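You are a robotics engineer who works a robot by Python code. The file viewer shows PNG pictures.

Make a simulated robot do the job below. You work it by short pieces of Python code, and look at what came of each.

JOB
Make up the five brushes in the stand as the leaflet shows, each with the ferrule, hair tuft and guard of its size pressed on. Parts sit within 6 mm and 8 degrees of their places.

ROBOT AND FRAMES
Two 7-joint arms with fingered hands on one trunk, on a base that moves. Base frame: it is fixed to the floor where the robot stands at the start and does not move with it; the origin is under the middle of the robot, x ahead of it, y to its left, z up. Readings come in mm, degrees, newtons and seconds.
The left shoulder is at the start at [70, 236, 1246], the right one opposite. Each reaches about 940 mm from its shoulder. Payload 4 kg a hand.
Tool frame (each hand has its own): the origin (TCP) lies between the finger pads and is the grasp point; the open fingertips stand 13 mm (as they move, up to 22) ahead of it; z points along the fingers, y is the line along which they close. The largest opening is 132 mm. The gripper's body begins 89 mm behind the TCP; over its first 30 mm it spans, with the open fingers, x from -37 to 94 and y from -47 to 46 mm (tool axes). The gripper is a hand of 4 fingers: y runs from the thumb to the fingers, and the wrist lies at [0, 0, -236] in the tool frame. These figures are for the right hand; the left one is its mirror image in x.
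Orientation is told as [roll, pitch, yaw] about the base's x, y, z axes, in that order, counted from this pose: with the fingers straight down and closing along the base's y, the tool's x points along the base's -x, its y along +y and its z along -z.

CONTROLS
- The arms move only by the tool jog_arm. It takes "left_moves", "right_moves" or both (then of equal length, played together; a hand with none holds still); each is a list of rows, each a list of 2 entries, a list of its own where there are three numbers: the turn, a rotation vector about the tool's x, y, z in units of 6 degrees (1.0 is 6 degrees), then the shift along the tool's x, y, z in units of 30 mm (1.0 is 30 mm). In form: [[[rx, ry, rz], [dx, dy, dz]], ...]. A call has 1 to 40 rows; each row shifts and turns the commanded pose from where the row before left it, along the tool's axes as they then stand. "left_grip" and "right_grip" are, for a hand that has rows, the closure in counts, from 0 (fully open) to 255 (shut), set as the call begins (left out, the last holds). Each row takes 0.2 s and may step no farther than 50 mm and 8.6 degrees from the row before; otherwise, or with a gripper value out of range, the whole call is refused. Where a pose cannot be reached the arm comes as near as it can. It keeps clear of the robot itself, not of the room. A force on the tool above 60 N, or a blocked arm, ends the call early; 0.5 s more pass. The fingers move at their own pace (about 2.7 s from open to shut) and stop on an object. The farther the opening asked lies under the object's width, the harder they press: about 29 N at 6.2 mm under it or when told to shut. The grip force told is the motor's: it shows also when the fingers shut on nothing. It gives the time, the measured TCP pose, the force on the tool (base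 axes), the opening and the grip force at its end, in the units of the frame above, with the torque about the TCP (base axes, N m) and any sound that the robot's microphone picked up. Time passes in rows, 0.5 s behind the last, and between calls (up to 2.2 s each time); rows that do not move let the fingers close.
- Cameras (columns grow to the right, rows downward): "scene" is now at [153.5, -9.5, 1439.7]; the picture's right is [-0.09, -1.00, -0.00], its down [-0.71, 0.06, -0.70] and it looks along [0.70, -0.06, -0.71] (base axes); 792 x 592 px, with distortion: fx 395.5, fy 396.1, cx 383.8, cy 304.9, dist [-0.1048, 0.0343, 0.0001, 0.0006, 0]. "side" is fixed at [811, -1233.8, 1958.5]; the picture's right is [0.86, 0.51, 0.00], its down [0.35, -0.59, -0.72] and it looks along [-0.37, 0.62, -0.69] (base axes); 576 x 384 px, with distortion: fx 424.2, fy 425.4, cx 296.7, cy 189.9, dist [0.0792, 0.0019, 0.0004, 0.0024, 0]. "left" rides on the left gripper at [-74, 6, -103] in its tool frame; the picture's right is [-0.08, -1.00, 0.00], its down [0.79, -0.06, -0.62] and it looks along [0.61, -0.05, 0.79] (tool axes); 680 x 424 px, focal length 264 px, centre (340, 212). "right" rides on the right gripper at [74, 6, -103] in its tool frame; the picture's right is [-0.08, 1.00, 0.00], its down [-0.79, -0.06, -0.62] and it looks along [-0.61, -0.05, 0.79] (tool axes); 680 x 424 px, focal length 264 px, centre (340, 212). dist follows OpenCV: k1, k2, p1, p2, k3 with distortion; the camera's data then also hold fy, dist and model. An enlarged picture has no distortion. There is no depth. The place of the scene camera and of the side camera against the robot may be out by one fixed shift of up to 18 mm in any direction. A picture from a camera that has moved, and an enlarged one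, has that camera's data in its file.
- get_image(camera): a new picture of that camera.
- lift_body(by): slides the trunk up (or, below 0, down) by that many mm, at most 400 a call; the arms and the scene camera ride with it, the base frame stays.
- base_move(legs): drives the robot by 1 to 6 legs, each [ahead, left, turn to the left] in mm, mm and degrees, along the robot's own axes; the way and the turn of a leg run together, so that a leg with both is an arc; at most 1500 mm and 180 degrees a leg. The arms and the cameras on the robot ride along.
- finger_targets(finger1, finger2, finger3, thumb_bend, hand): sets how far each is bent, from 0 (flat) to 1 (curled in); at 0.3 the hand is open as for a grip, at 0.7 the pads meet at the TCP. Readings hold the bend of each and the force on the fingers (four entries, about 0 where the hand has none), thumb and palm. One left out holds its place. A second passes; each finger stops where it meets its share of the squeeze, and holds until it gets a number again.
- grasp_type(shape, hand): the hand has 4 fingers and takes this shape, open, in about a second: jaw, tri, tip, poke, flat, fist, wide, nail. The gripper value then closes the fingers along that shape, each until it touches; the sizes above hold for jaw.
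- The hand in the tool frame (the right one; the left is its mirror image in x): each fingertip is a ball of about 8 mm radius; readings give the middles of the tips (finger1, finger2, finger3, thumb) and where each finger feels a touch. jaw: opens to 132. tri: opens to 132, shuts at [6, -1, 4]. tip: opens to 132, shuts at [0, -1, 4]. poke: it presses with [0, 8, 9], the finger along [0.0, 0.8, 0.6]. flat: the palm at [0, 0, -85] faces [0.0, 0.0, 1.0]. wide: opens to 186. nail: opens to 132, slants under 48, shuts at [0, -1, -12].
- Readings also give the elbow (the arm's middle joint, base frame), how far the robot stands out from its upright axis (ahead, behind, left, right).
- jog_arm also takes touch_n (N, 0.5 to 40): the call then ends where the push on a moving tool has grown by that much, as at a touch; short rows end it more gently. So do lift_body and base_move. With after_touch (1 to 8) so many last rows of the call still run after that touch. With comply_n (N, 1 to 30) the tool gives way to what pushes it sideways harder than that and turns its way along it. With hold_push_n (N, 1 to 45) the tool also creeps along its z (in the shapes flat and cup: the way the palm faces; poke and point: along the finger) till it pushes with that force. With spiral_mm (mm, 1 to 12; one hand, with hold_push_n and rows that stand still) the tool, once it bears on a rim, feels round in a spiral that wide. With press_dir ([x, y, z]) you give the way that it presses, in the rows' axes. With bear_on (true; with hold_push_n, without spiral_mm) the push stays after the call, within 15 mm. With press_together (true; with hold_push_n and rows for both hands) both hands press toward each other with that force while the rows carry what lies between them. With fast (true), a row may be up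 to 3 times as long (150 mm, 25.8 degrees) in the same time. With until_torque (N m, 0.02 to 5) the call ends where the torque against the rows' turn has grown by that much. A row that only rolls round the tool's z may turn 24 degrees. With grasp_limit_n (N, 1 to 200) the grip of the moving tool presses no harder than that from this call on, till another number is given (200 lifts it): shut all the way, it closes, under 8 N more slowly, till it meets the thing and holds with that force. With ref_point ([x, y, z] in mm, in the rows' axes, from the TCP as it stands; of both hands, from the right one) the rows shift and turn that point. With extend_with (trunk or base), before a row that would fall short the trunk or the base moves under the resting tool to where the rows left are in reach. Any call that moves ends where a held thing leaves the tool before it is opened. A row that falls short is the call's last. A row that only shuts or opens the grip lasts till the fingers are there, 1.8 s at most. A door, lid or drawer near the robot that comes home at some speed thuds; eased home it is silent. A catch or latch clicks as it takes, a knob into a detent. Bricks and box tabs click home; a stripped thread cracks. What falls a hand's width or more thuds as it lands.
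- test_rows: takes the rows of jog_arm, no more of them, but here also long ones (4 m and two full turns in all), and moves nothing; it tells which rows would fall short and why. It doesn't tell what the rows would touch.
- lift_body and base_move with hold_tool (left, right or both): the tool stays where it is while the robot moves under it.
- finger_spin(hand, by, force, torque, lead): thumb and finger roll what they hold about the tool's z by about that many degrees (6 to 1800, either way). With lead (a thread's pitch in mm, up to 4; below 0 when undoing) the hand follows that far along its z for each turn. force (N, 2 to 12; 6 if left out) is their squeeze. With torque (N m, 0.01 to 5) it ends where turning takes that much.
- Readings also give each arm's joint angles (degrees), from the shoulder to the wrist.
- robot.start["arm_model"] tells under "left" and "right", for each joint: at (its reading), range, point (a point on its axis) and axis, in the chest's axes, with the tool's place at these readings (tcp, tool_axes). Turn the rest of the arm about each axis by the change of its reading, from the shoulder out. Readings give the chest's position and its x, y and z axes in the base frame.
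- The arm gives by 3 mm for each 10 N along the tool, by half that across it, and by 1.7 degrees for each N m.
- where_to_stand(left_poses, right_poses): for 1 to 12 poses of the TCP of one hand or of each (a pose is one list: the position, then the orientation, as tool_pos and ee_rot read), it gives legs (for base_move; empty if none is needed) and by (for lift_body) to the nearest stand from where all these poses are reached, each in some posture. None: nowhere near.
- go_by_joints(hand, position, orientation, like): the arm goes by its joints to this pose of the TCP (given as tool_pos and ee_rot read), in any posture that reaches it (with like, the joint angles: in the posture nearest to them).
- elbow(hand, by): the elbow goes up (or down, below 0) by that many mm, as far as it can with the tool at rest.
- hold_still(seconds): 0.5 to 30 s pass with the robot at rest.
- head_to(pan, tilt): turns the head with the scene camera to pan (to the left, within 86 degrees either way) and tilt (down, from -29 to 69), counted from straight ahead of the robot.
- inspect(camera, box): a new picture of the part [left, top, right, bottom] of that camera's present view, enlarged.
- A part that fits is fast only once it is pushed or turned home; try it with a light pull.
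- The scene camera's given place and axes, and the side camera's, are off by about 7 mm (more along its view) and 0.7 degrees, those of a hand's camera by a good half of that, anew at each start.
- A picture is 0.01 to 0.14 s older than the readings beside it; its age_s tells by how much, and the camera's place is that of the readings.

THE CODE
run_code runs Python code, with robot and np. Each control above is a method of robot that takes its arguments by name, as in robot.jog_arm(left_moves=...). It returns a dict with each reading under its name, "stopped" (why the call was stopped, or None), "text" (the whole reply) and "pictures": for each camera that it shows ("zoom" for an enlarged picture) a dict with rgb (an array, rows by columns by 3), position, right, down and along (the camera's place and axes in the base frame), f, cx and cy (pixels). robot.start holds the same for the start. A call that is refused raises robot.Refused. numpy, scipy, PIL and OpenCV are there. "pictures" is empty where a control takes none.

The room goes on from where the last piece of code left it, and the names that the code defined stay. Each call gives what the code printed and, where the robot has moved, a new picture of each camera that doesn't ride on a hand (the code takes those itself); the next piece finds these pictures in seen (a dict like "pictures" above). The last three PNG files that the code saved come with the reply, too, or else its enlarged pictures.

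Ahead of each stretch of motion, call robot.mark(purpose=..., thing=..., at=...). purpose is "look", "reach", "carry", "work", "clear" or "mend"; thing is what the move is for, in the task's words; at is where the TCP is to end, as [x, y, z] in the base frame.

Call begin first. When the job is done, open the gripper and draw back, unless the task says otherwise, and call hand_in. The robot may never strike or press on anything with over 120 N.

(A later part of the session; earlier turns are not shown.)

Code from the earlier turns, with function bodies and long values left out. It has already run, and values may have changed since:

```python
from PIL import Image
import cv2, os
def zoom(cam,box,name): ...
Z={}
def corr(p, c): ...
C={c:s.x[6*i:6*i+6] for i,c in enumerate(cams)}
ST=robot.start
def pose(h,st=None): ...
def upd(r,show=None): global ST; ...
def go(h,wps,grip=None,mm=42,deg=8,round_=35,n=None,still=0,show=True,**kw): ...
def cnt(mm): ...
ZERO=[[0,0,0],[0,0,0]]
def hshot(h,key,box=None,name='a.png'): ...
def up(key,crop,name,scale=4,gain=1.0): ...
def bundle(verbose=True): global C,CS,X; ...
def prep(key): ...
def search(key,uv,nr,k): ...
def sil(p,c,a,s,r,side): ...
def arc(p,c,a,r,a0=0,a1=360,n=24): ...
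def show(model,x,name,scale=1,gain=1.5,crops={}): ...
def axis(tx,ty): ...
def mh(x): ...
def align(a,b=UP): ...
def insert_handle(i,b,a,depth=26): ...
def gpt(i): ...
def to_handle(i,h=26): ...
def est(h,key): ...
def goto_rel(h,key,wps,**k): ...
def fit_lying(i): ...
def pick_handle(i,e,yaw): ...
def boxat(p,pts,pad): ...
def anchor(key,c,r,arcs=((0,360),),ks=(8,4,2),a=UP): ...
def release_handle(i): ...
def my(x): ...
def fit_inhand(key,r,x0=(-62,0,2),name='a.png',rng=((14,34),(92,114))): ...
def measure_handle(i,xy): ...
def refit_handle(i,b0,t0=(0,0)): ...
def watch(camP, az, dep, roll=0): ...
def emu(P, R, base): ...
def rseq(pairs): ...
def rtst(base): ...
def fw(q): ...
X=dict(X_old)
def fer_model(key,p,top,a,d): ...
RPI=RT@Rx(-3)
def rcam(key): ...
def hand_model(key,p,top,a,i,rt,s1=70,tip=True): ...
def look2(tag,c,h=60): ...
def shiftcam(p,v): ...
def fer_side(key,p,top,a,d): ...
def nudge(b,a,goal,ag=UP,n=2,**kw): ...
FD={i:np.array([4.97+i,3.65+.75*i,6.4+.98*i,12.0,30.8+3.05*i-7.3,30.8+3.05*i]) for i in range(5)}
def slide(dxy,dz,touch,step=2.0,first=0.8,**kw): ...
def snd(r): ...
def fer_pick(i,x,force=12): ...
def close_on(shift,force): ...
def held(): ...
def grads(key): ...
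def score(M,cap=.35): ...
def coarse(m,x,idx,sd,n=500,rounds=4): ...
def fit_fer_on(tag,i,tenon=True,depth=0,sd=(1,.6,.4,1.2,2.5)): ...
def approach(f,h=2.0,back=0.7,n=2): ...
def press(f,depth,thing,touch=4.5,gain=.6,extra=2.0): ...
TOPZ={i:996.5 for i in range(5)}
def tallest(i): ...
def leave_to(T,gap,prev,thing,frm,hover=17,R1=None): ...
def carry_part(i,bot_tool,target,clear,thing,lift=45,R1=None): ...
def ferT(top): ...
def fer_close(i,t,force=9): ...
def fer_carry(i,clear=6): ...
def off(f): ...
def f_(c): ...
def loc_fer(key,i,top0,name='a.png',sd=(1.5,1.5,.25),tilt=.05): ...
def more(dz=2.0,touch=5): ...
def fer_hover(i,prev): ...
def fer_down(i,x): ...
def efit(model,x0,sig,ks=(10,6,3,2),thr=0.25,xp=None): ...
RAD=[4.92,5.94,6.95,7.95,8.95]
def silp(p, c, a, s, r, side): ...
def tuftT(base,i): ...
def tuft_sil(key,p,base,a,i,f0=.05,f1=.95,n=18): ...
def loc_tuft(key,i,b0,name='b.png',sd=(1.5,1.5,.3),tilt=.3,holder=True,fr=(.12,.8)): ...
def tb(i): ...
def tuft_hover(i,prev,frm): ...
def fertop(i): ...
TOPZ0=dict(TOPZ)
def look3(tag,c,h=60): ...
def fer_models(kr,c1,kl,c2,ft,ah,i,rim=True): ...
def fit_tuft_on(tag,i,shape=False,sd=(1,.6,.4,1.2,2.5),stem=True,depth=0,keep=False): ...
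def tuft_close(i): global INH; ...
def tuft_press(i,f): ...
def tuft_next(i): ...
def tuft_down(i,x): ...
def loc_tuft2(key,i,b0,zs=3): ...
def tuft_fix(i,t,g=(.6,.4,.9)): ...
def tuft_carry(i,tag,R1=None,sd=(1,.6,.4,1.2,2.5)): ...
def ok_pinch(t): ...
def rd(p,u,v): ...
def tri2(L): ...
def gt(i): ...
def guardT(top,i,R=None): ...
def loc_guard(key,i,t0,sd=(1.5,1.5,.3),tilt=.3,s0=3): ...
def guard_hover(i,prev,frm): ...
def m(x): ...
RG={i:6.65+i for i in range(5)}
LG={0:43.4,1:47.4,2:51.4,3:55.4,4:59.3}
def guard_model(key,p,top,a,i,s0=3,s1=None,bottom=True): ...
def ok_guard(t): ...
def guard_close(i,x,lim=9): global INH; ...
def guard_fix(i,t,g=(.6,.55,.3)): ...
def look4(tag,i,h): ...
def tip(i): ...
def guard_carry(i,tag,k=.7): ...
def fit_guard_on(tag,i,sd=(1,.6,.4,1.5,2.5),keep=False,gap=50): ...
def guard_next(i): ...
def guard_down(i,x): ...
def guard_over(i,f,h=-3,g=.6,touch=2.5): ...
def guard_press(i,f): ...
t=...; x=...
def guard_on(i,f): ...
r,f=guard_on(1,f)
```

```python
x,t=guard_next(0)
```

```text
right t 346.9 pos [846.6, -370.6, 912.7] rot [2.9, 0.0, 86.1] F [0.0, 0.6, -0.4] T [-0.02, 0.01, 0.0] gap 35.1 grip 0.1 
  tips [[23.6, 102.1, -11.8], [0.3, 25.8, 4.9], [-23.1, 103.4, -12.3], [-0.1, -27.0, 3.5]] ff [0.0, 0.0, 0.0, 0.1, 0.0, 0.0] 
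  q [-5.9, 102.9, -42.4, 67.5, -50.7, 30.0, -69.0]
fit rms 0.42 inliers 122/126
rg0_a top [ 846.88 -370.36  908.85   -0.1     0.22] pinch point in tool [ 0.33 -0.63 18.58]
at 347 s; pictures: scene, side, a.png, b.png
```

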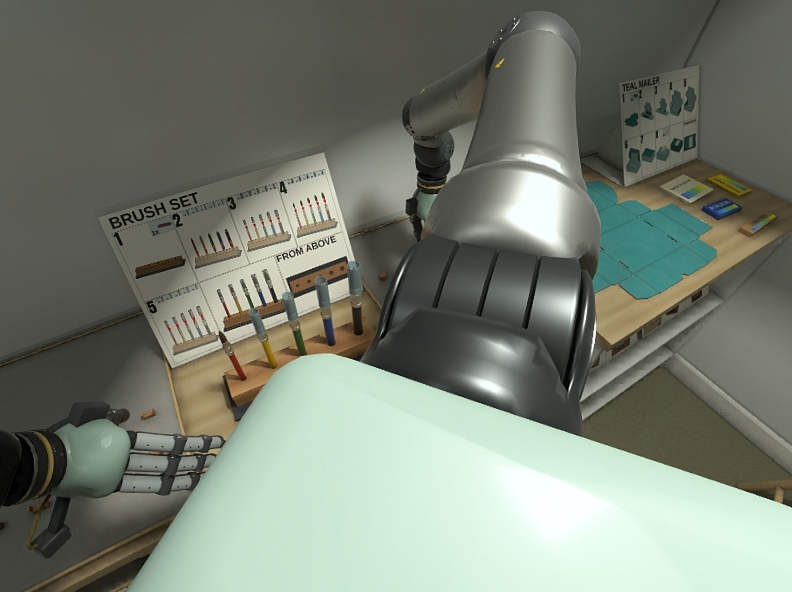

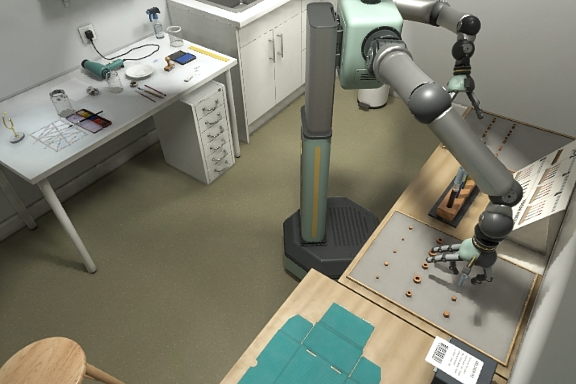

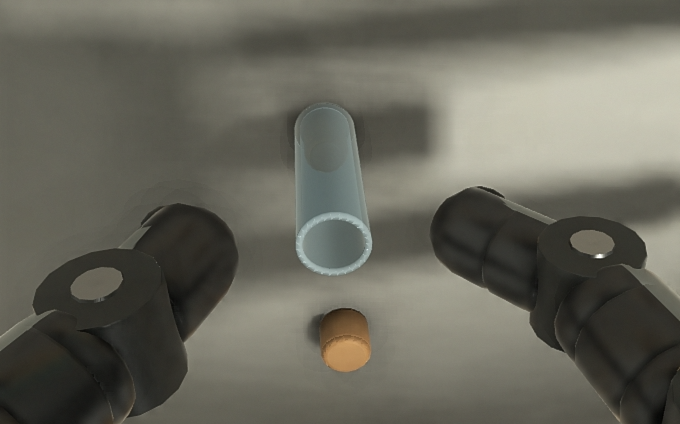

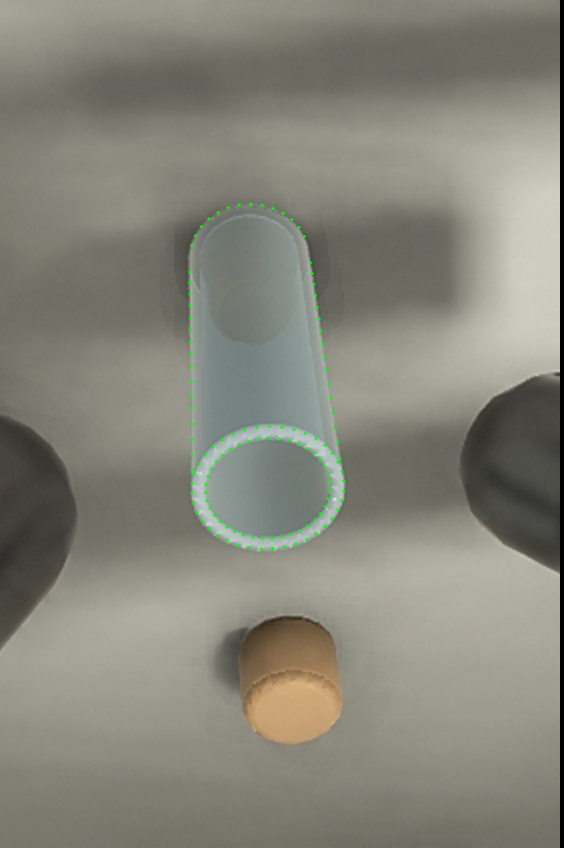

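```python
x,t=guard_down(0,x)
if ok_guard(t):x,t=guard_close(0,x)
```

```text
[ -0.76  -0.54 -14.17]
right t 348.1 pos [845.9, -371.0, 899.1] rot [2.9, 0.0, 86.1] F [-0.1, 0.4, 0.4] T [0.0, 0.01, -0.01] gap 27.0 grip 0.1 
  tips [[22.6, 102.3, -11.4], [0.6, 21.5, 4.5], [-23.1, 103.4, -12.3], [-0.3, -23.1, 4.1]] ff [0.0, 0.1, 0.1, 0.0, 0.0, 0.0] 
  q [-7.8, 100.9, -40.4, 66.1, -50.6, 29.0, -69.6]
fit rms 0.44 inliers 125/126
rg1_a top [ 846.06 -370.49  909.67   -0.3     0.08] pinch point in tool [-0.07 -0.71  3.69]
right t 349.6 pos [846.2, -370.9, 899.1] rot [2.9, 0.0, 86.1] F [-0.4, -0.2, 0.6] T [-0.06, -0.03, 0.04] gap 9.5 grip 3.8 
  tips [[23.3, 94.6, -5.9], [0.1, 12.4, 4.9], [-23.3, 92.2, -4.2], [-0.1, -13.1, 2.9]] ff [0.1, 7.4, 0.1, 0.0, 7.8, 0.0] 
  q [-7.8, 100.9, -40.4, 66.1, -50.6, 29.0, -69.6]
[None, [1.8, 7.2, 4.2], None, [1.3, -5.6, 3.8]]
fit rms 0.55 inliers 118/126
rg2_a top [ 844.12 -371.52  910.41   -2.23   -0.35] pinch point in tool [1.07 0.95 2.97]
at 350 s; pictures: scene, side, a.png, b.png
```

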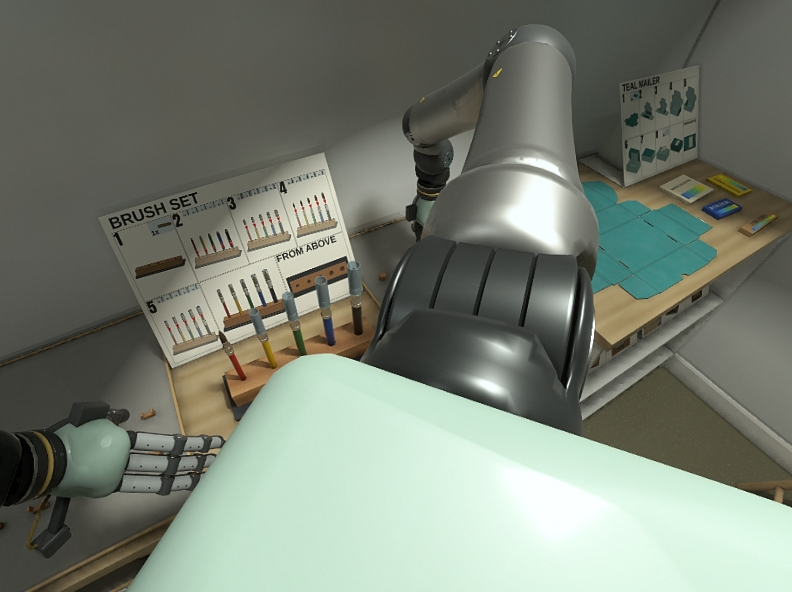

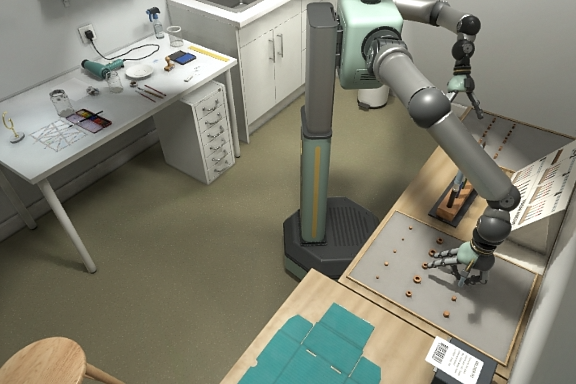

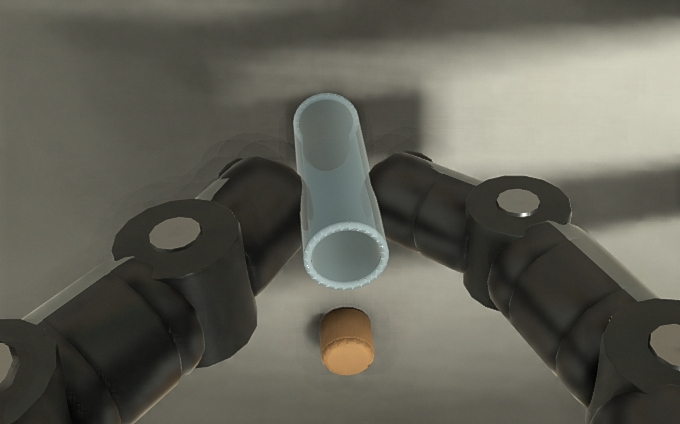

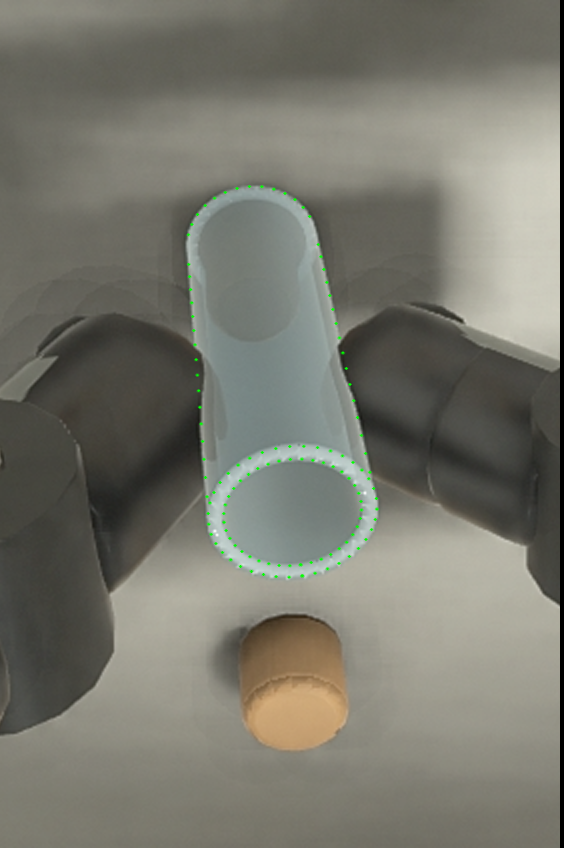

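```python
guard_carry(0,'g3');f=fit_guard_on('g3',0,sd=(1.2,.8,.5,2,3));print(off(f))
```

```text
right t 354.8 pos [750.8, 112.9, 1078.8] rot [4.5, 0.3, 86.0] F [0.3, 0.6, -0.4] T [-0.01, -0.01, 0.0] gap 9.4 grip 3.8 
  tips [[22.7, 86.6, -0.2], [0.1, 12.4, 4.9], [-23.3, 92.2, -4.2], [0.0, -13.7, 3.9]] ff [0.1, 3.4, 0.0, 0.1, 3.5, 0.1] 
  q [-31.6, 133.7, 24.6, 120.6, -57.4, 27.5, 7.2]
fit rms 0.89 inliers 129/172
fit rms 0.64 inliers 284/336
ferrule top [ 749.92  110.89 1015.35] lean [-0.07 -0.01] | guard rim - top [ 1.08 -0.65 32.17] tilt [ 0.33 -0.42] | in tool [  1.45   1.73 -11.93  -1.19  -0.63] cam [ 0.87 -1.69  0.72 -0.45 -0.38]
1.2569076041494402
at 355 s; pictures: scene, side, c.png, b.png, a.png
```

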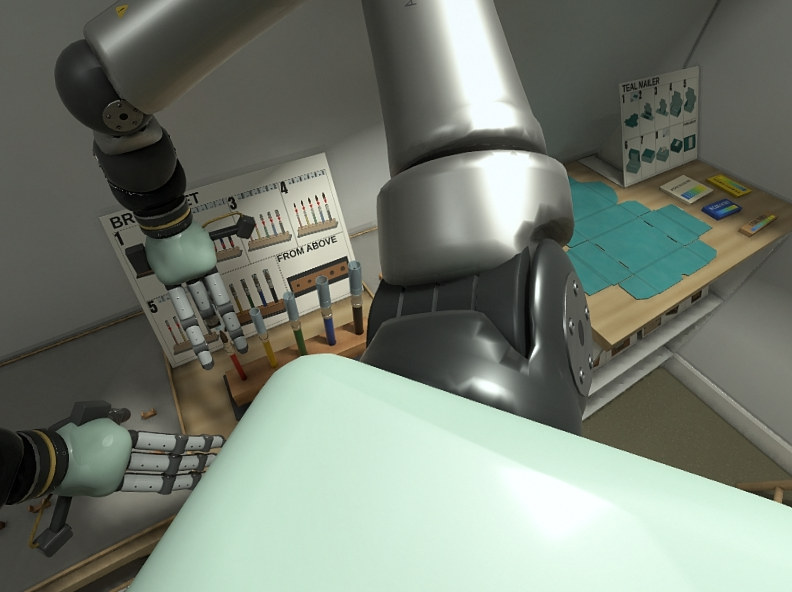

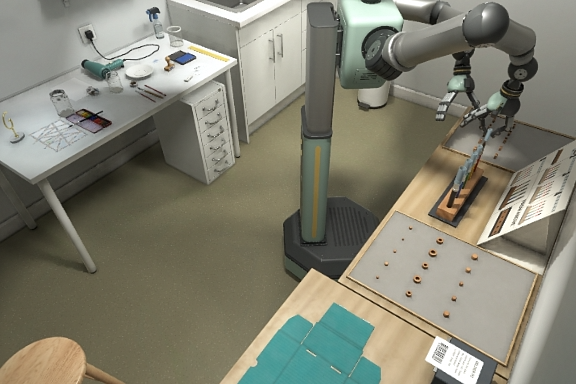

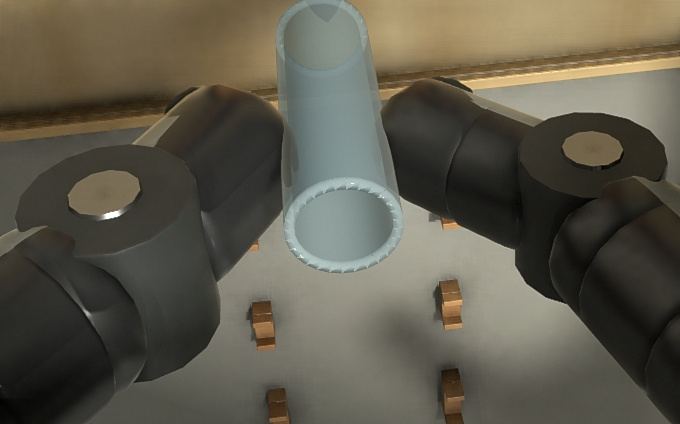

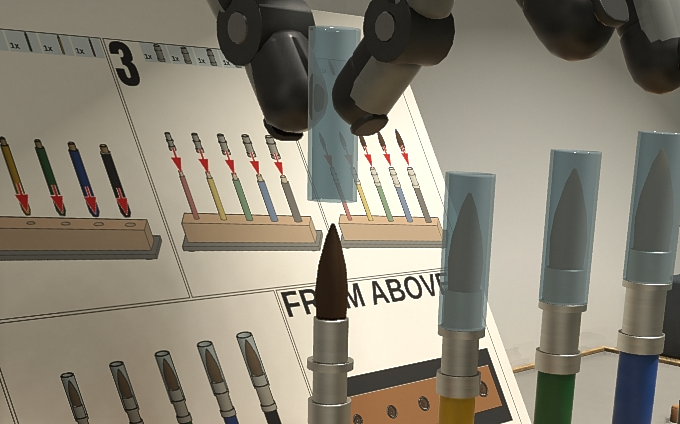

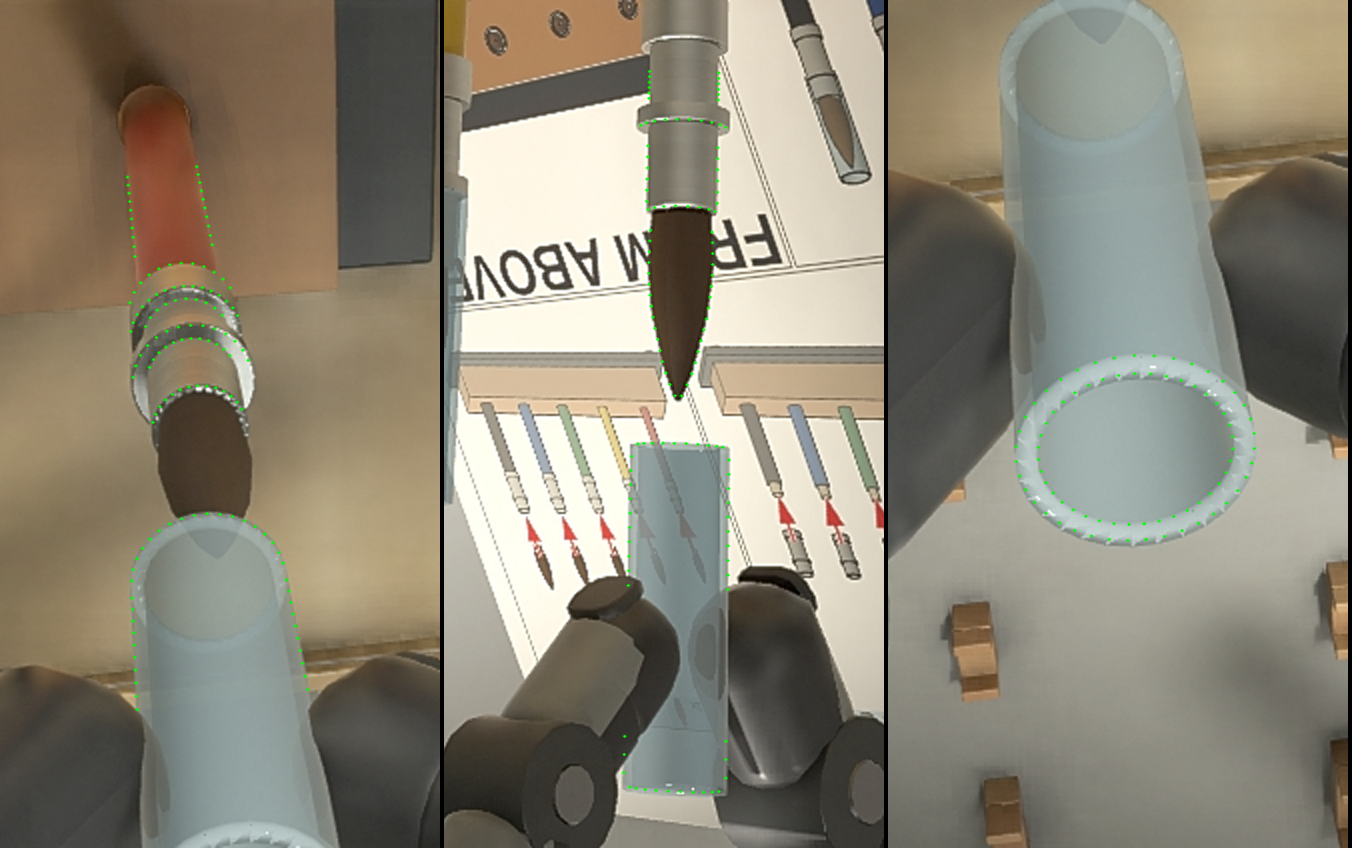

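```python
r,f=guard_on(0,f)
```

```text
right t 357.7 pos [748.6, 111.3, 1042.6] rot [4.2, 0.6, 86.0] F [-0.6, -0.4, 0.6] T [0.0, 0.02, 0.01] gap 9.4 grip 4.1 
  tips [[22.7, 86.6, -0.2], [0.1, 12.4, 4.9], [-23.3, 92.2, -4.2], [0.0, -13.7, 3.9]] ff [0.1, 3.3, 0.0, 0.1, 3.5, 0.0] 
  q [-36.4, 133.6, 23.9, 121.5, -54.4, 22.2, 8.4]
fit rms 0.80 inliers 74/94
fit rms 0.67 inliers 216/258
ferrule top [ 748.2   109.06 1015.34] lean [-0.86 -0.85] | guard rim - top [-0.43 -0.56 -3.35] tilt [-0.17 -0.37] | in tool [  1.44   1.76 -11.85  -1.35  -0.85] cam [-0.41 -2.03  0.36 -1.   -0.26]
0.7040288540965288
STOPPED stopped in row 7 (right hand): the force on the tool changed by as much as was asked; the commanded pose now lies on the row's line, as far along as the tool got
right t 359.9 pos [750.2, 111.8, 1033.5] rot [4.2, 0.5, 86.0] F [0.8, 0.4, 2.9] T [-0.02, -0.02, 0.0] gap 10.0 grip 8.2 
  tips [[22.7, 78.0, 3.4], [-0.4, 12.2, 4.4], [-23.7, 86.3, 1.5], [-0.2, -12.5, 2.9]] ff [0.1, 7.2, 0.0, 0.0, 7.2, 0.1] 
  q [-37.8, 133.6, 23.6, 121.0, -53.5, 21.1, 8.2]
went [ 1.6  0.5 -9.1] [None, [1.5, 6.7, 4.6], None, [1.1, -6.6, 3.4]] ['heard: snap']
fit rms 0.86 inliers 49/60
fit rms 0.71 inliers 175/224
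ferrule top [ 748.98  110.65 1015.34] lean [-0.5  -0.12] | guard rim - top [  0.21  -0.39 -10.78] tilt [-0.43 -1.01] | in tool [  1.77   2.32 -13.2   -1.62  -1.42] cam [-0.1  -1.38  1.29  0.41 -0.11]
at 360 s; pictures: scene, side, c.png, b.png, a.png
```

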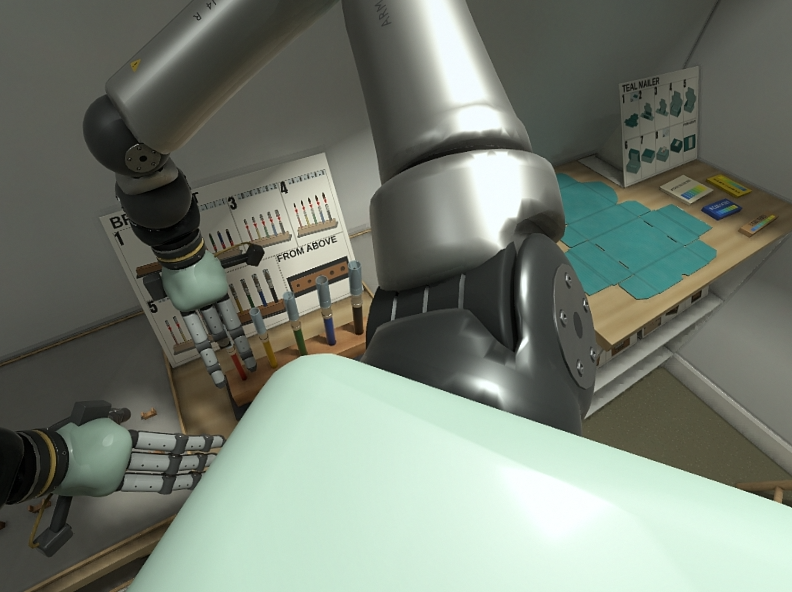

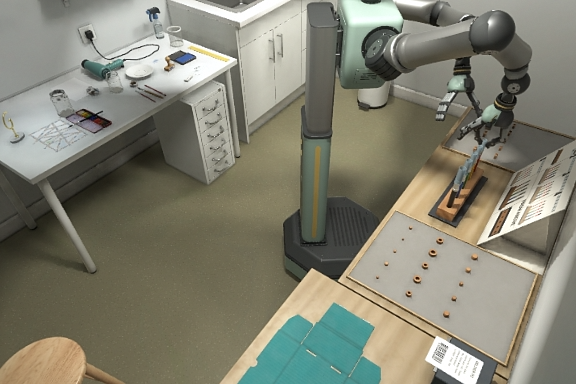

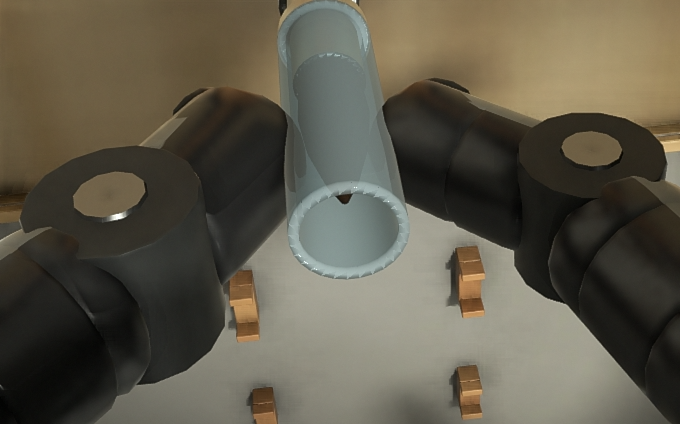

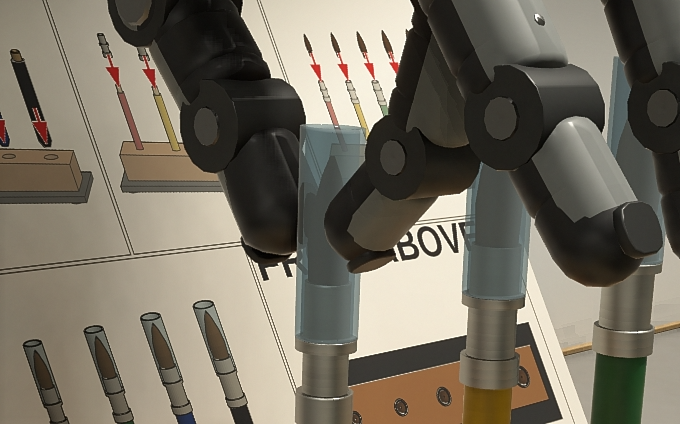

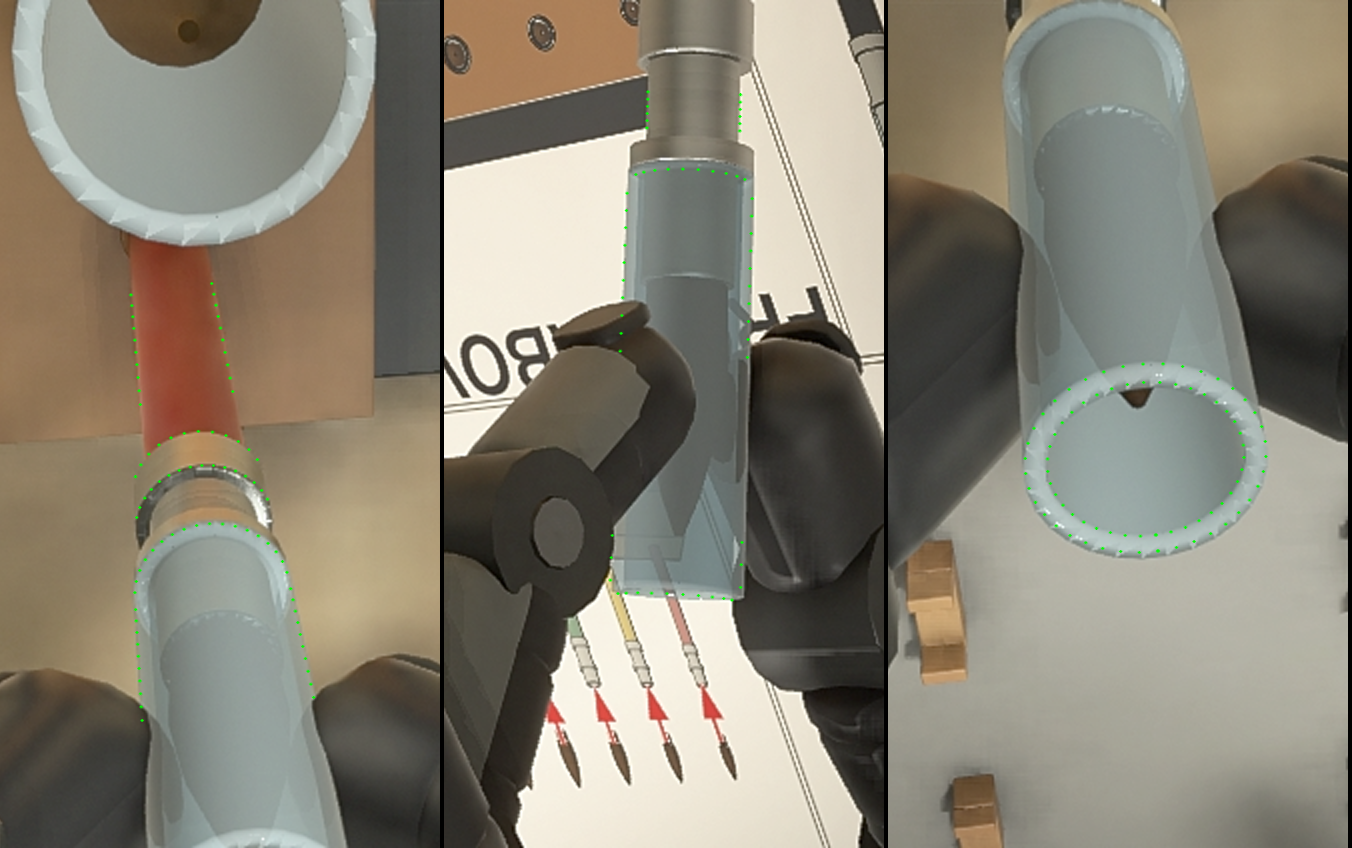

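```python
TOPZ[0]=TOPZ0[0]-12+LG[0]
P,R=pose('right');E=np.array([715,-300,1125.])
robot.mark(purpose='clear',thing='smallest guard',at=E.tolist())
r=upd(robot.jog_arm(right_moves=[ZERO],right_grip=cnt(40)))
r=go('right',[(np.array([P[0],P[1],1112.]),R),(np.array([735,-120,1125.]),RPI),(E,RPI)],mm=38,round_=20)
pl=hshot('left','lz',None,'b.png')
hshot('left','lz_a',boxat(pl,[X['H0']+[0,0,-15],X['H0']+[0,0,150],X['H4']+[0,0,175],X['H4']],6),'b.png')
Image.fromarray(Z['lz_a']['rgb'][::-1,::-1]).resize((1360,848),Image.LANCZOS).save('b.png')
Z['sz']=zoom('scene',[150,230,400,400],'a.png')
hshot('right','rz',None,'c.png')
```

```text
right t 365.5 pos [713.7, -300.6, 1127.7] rot [3.1, -0.1, 86.1] F [0.8, 0.0, 0.6] T [0.0, 0.0, -0.01] gap 40.2 grip 0.0 
  tips [[23.2, 103.2, -11.5], [-0.4, 28.0, 4.8], [-22.8, 101.7, -11.6], [-0.4, -30.1, 3.2]] ff [0.1, 0.0, 0.0, 0.1, 0.0, 0.0] 
  q [32.6, 137.7, -57.4, 110.8, -65.3, 32.4, -60.3]
at 365 s; pictures: scene, side, b.png, a.png, c.png
```

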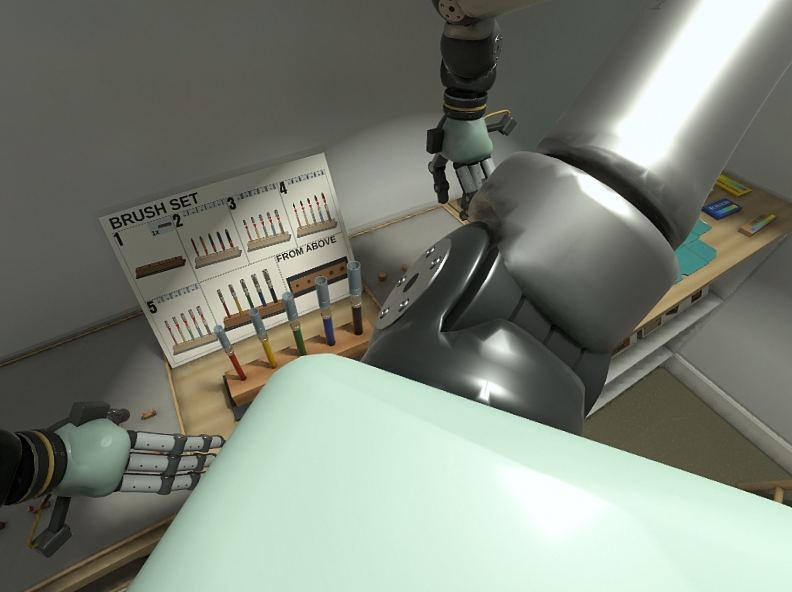

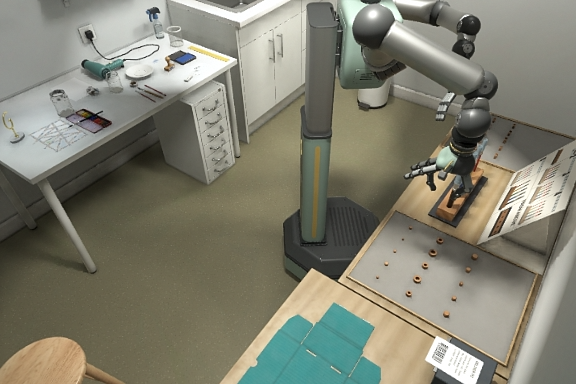

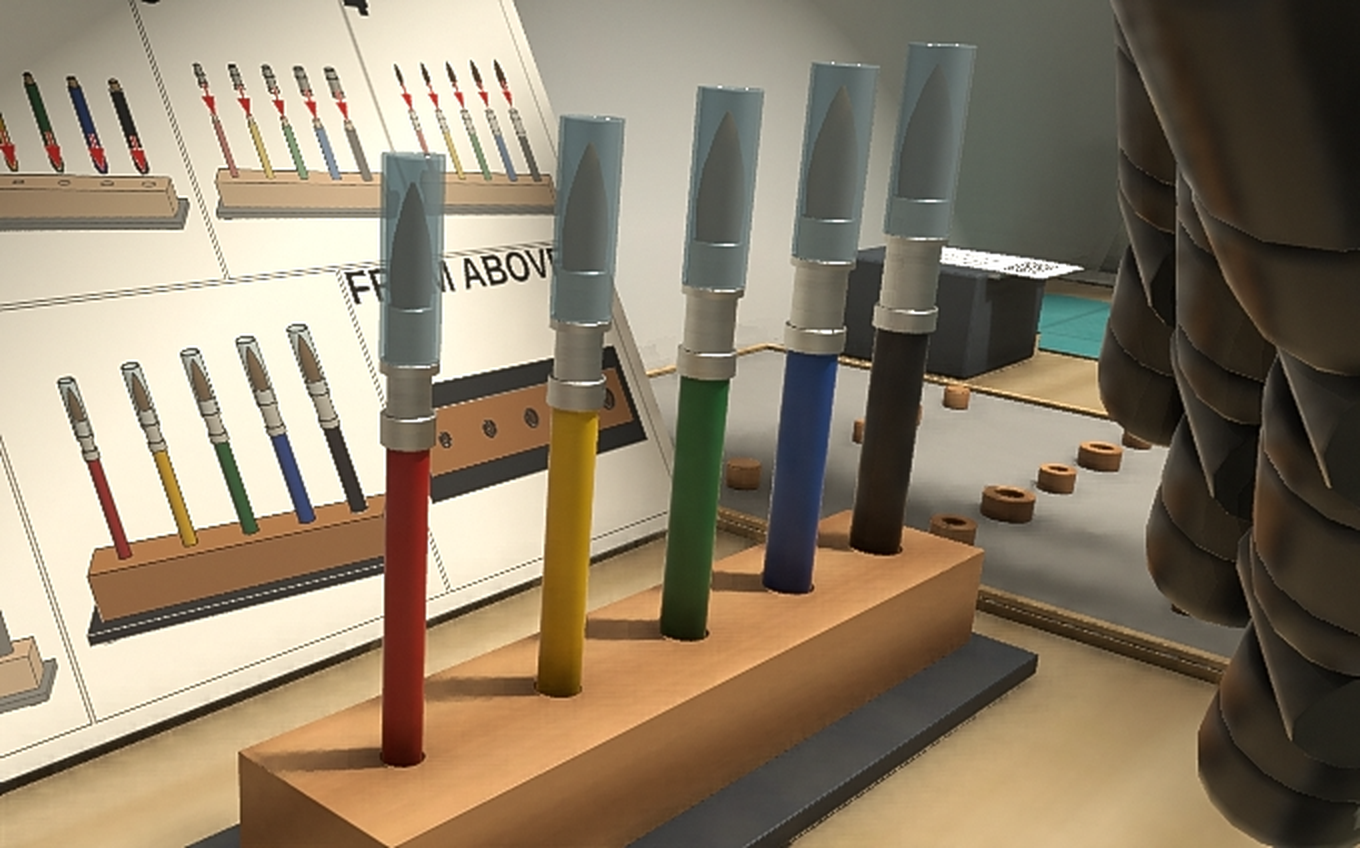

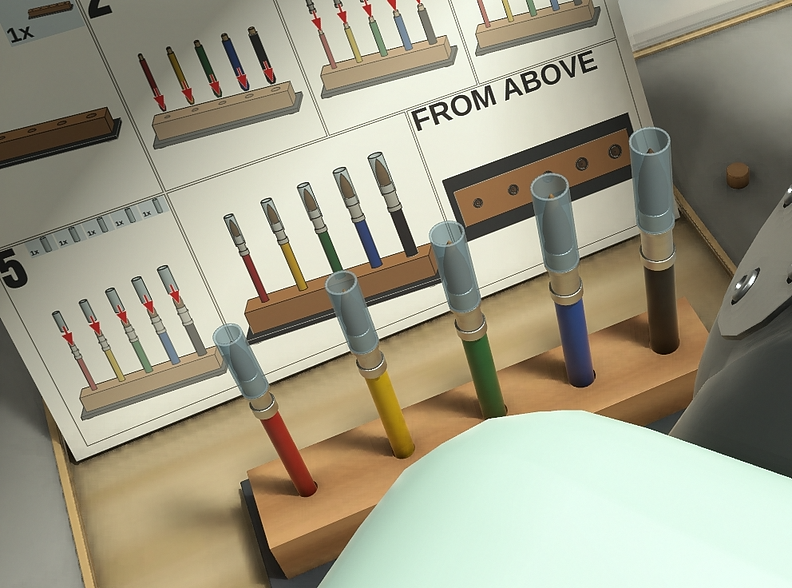

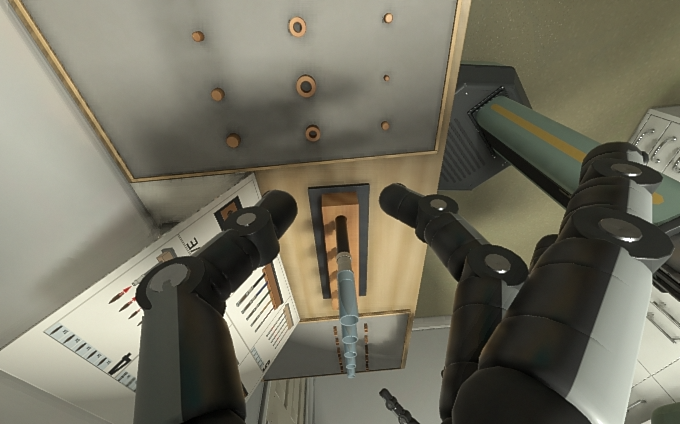

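```python
Z['sz2']=zoom('scene',[212,258,302,336],'a.png')
Image.fromarray(Z['sz2']['rgb']).resize((1584,1176),Image.LANCZOS).save('a.png')
key='lz_a';cl=corr(Z[key],C['l']+CS['lw0'])
for i in range(5):
    H=X['H%d'%i];d=FD[i]
    def m(x):
        ft=x[:3];ah=ft-(H-[0,0,14]);ah/=np.linalg.norm(ah);top=ft+(x[3]+LG[i])*ah;M=[]
        for s in(1,-1):M+=[(key,cl,sil(cl,top,ah,-np.linspace(2,LG[i]-2,12),RG[i],s)),(key,cl,sil(cl,ft,ah,-np.linspace(d[5]+4,ft[2]-912,14),RAD[i],s))]
        M+=[(key,cl,arc(cl,top,ah,RG[i]-.3,-65,65,10)),(key,cl,arc(cl,ft-d[5]*ah,ah,d[2],-65,65,10)),(key,cl,arc(cl,ft-d[4]*ah,ah,d[2],-65,65,10))]
        return M
    y=efit(m,[*H[:2],TOPZ0[i],-12],[1,1,2,2],ks=(4,3,2));print(i,'ferrule top - nominal',y[:3]-[*H[:2],TOPZ0[i]],'guard rim below ferrule top',y[3])
```

```text
fit rms 0.66 inliers 71/82
0 ferrule top - nominal [0.2  0.28 0.18] guard rim below ferrule top -10.64778141969002
fit rms 0.62 inliers 72/82
1 ferrule top - nominal [-0.16 -0.1   0.22] guard rim below ferrule top -11.510249935628051
fit rms 0.67 inliers 68/82
2 ferrule top - nominal [0.28 0.16 0.14] guard rim below ferrule top -11.703732287061841
fit rms 0.74 inliers 65/82
3 ferrule top - nominal [0.35 0.16 0.09] guard rim below ferrule top -11.919697766268476
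fit rms 0.80 inliers 64/82
4 ferrule top - nominal [ 0.04 -0.05 -0.14] guard rim below ferrule top -12.207034953688417
at 365 s; pictures: a.png
```

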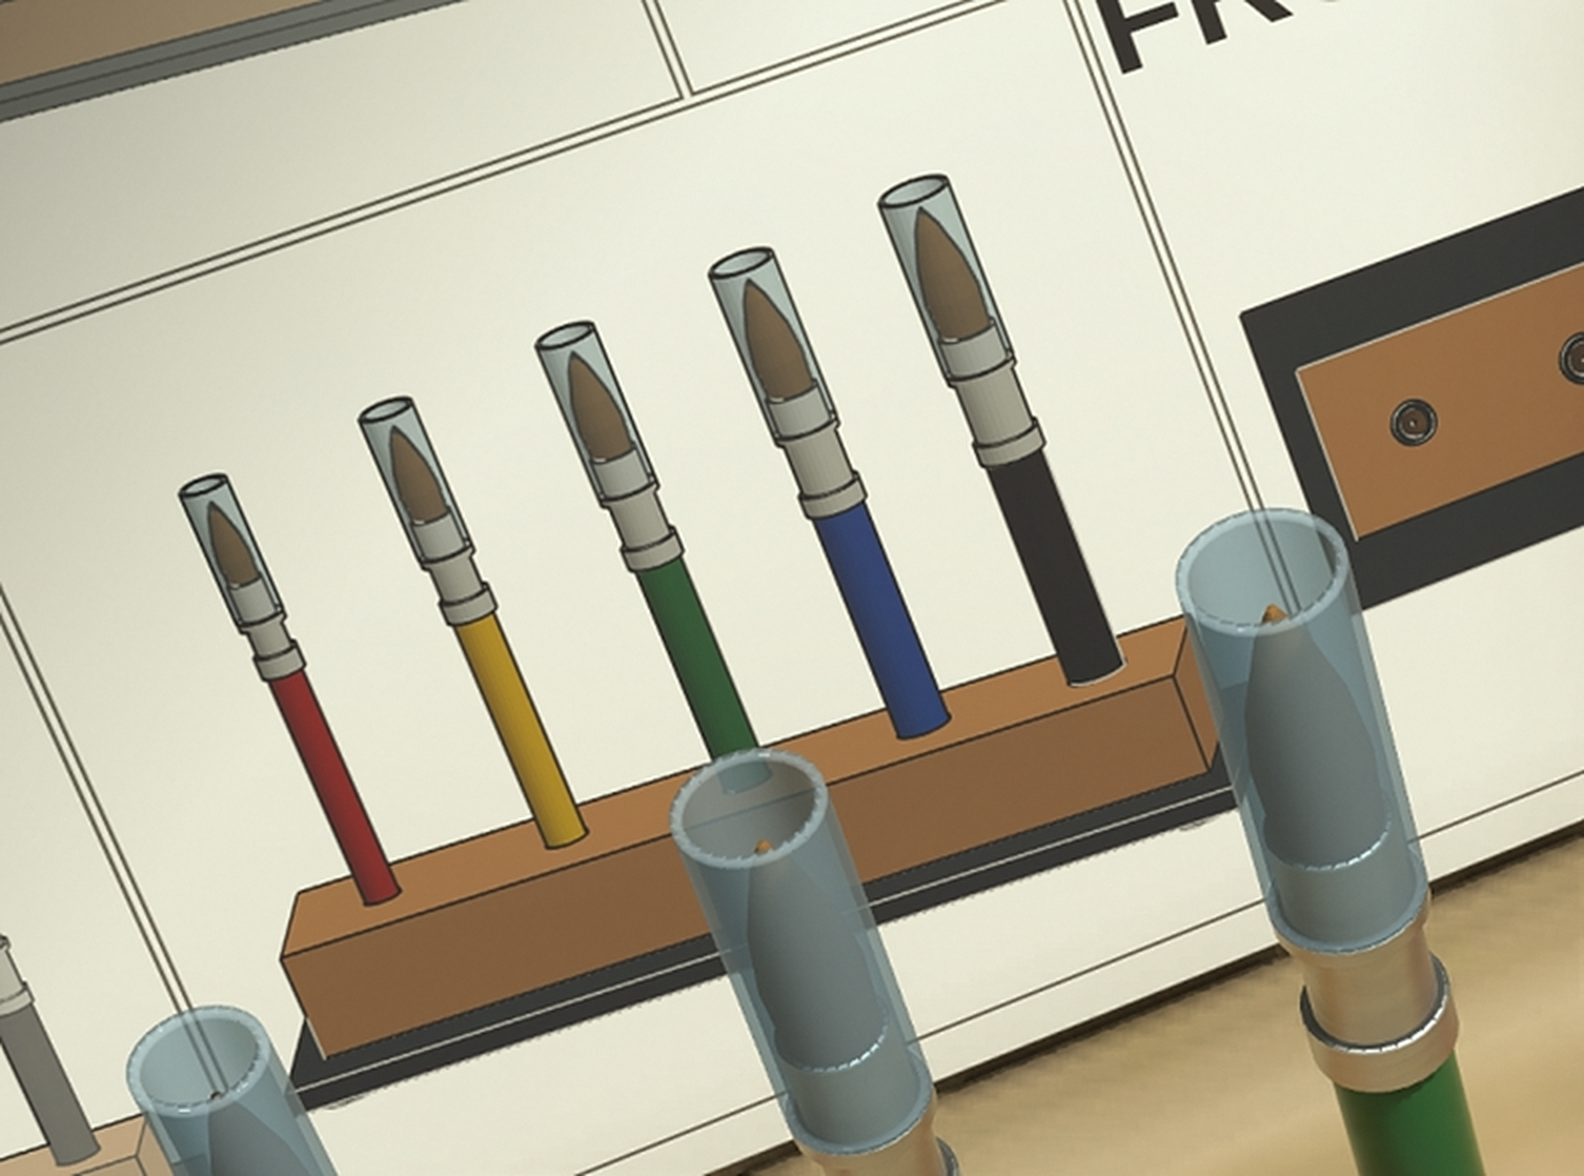

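```python
top=[(203,485),(385,409),(565,335),(741,262),(913,190)];fb=[(283,668),(472,612),(656,557),(836,503),(1012,451)];ho=[(383,896),(567,838),(747,782),(924,726),(1098,672)]
uv=np.array(top+fb+ho,float)
for hv in(64,68,72,76,79.4,83,87):
    Xs=np.array([(55.87*i,hv+FD[i][5]-12+LG[i]) for i in range(5)]+[(55.87*i,hv) for i in range(5)]+[(55.87*i,0) for i in range(5)])
    Hm,_=cv2.findHomography(Xs,uv,0);q=cv2.perspectiveTransform(Xs[None],Hm)[0]
    print(hv,np.sqrt(((q-uv)**2).sum(1).mean()).round(2))
print(ST['left_tool_pos'],ST['left_finger_gap'],ST['left_contact_force'],ST['right_finger_gap'])
```

```text
64 10.92
68 7.87
72 4.99
76 2.29
79.4 0.47
83 2.28
87 4.63
[633.1, 230.7, 1031.4] 132.0 [0.8, -0.6, 0.4] 40.2
at 365 s; pictures: none, as the robot has not moved
```

Request:
hand_in()

```text
Handed in.
```

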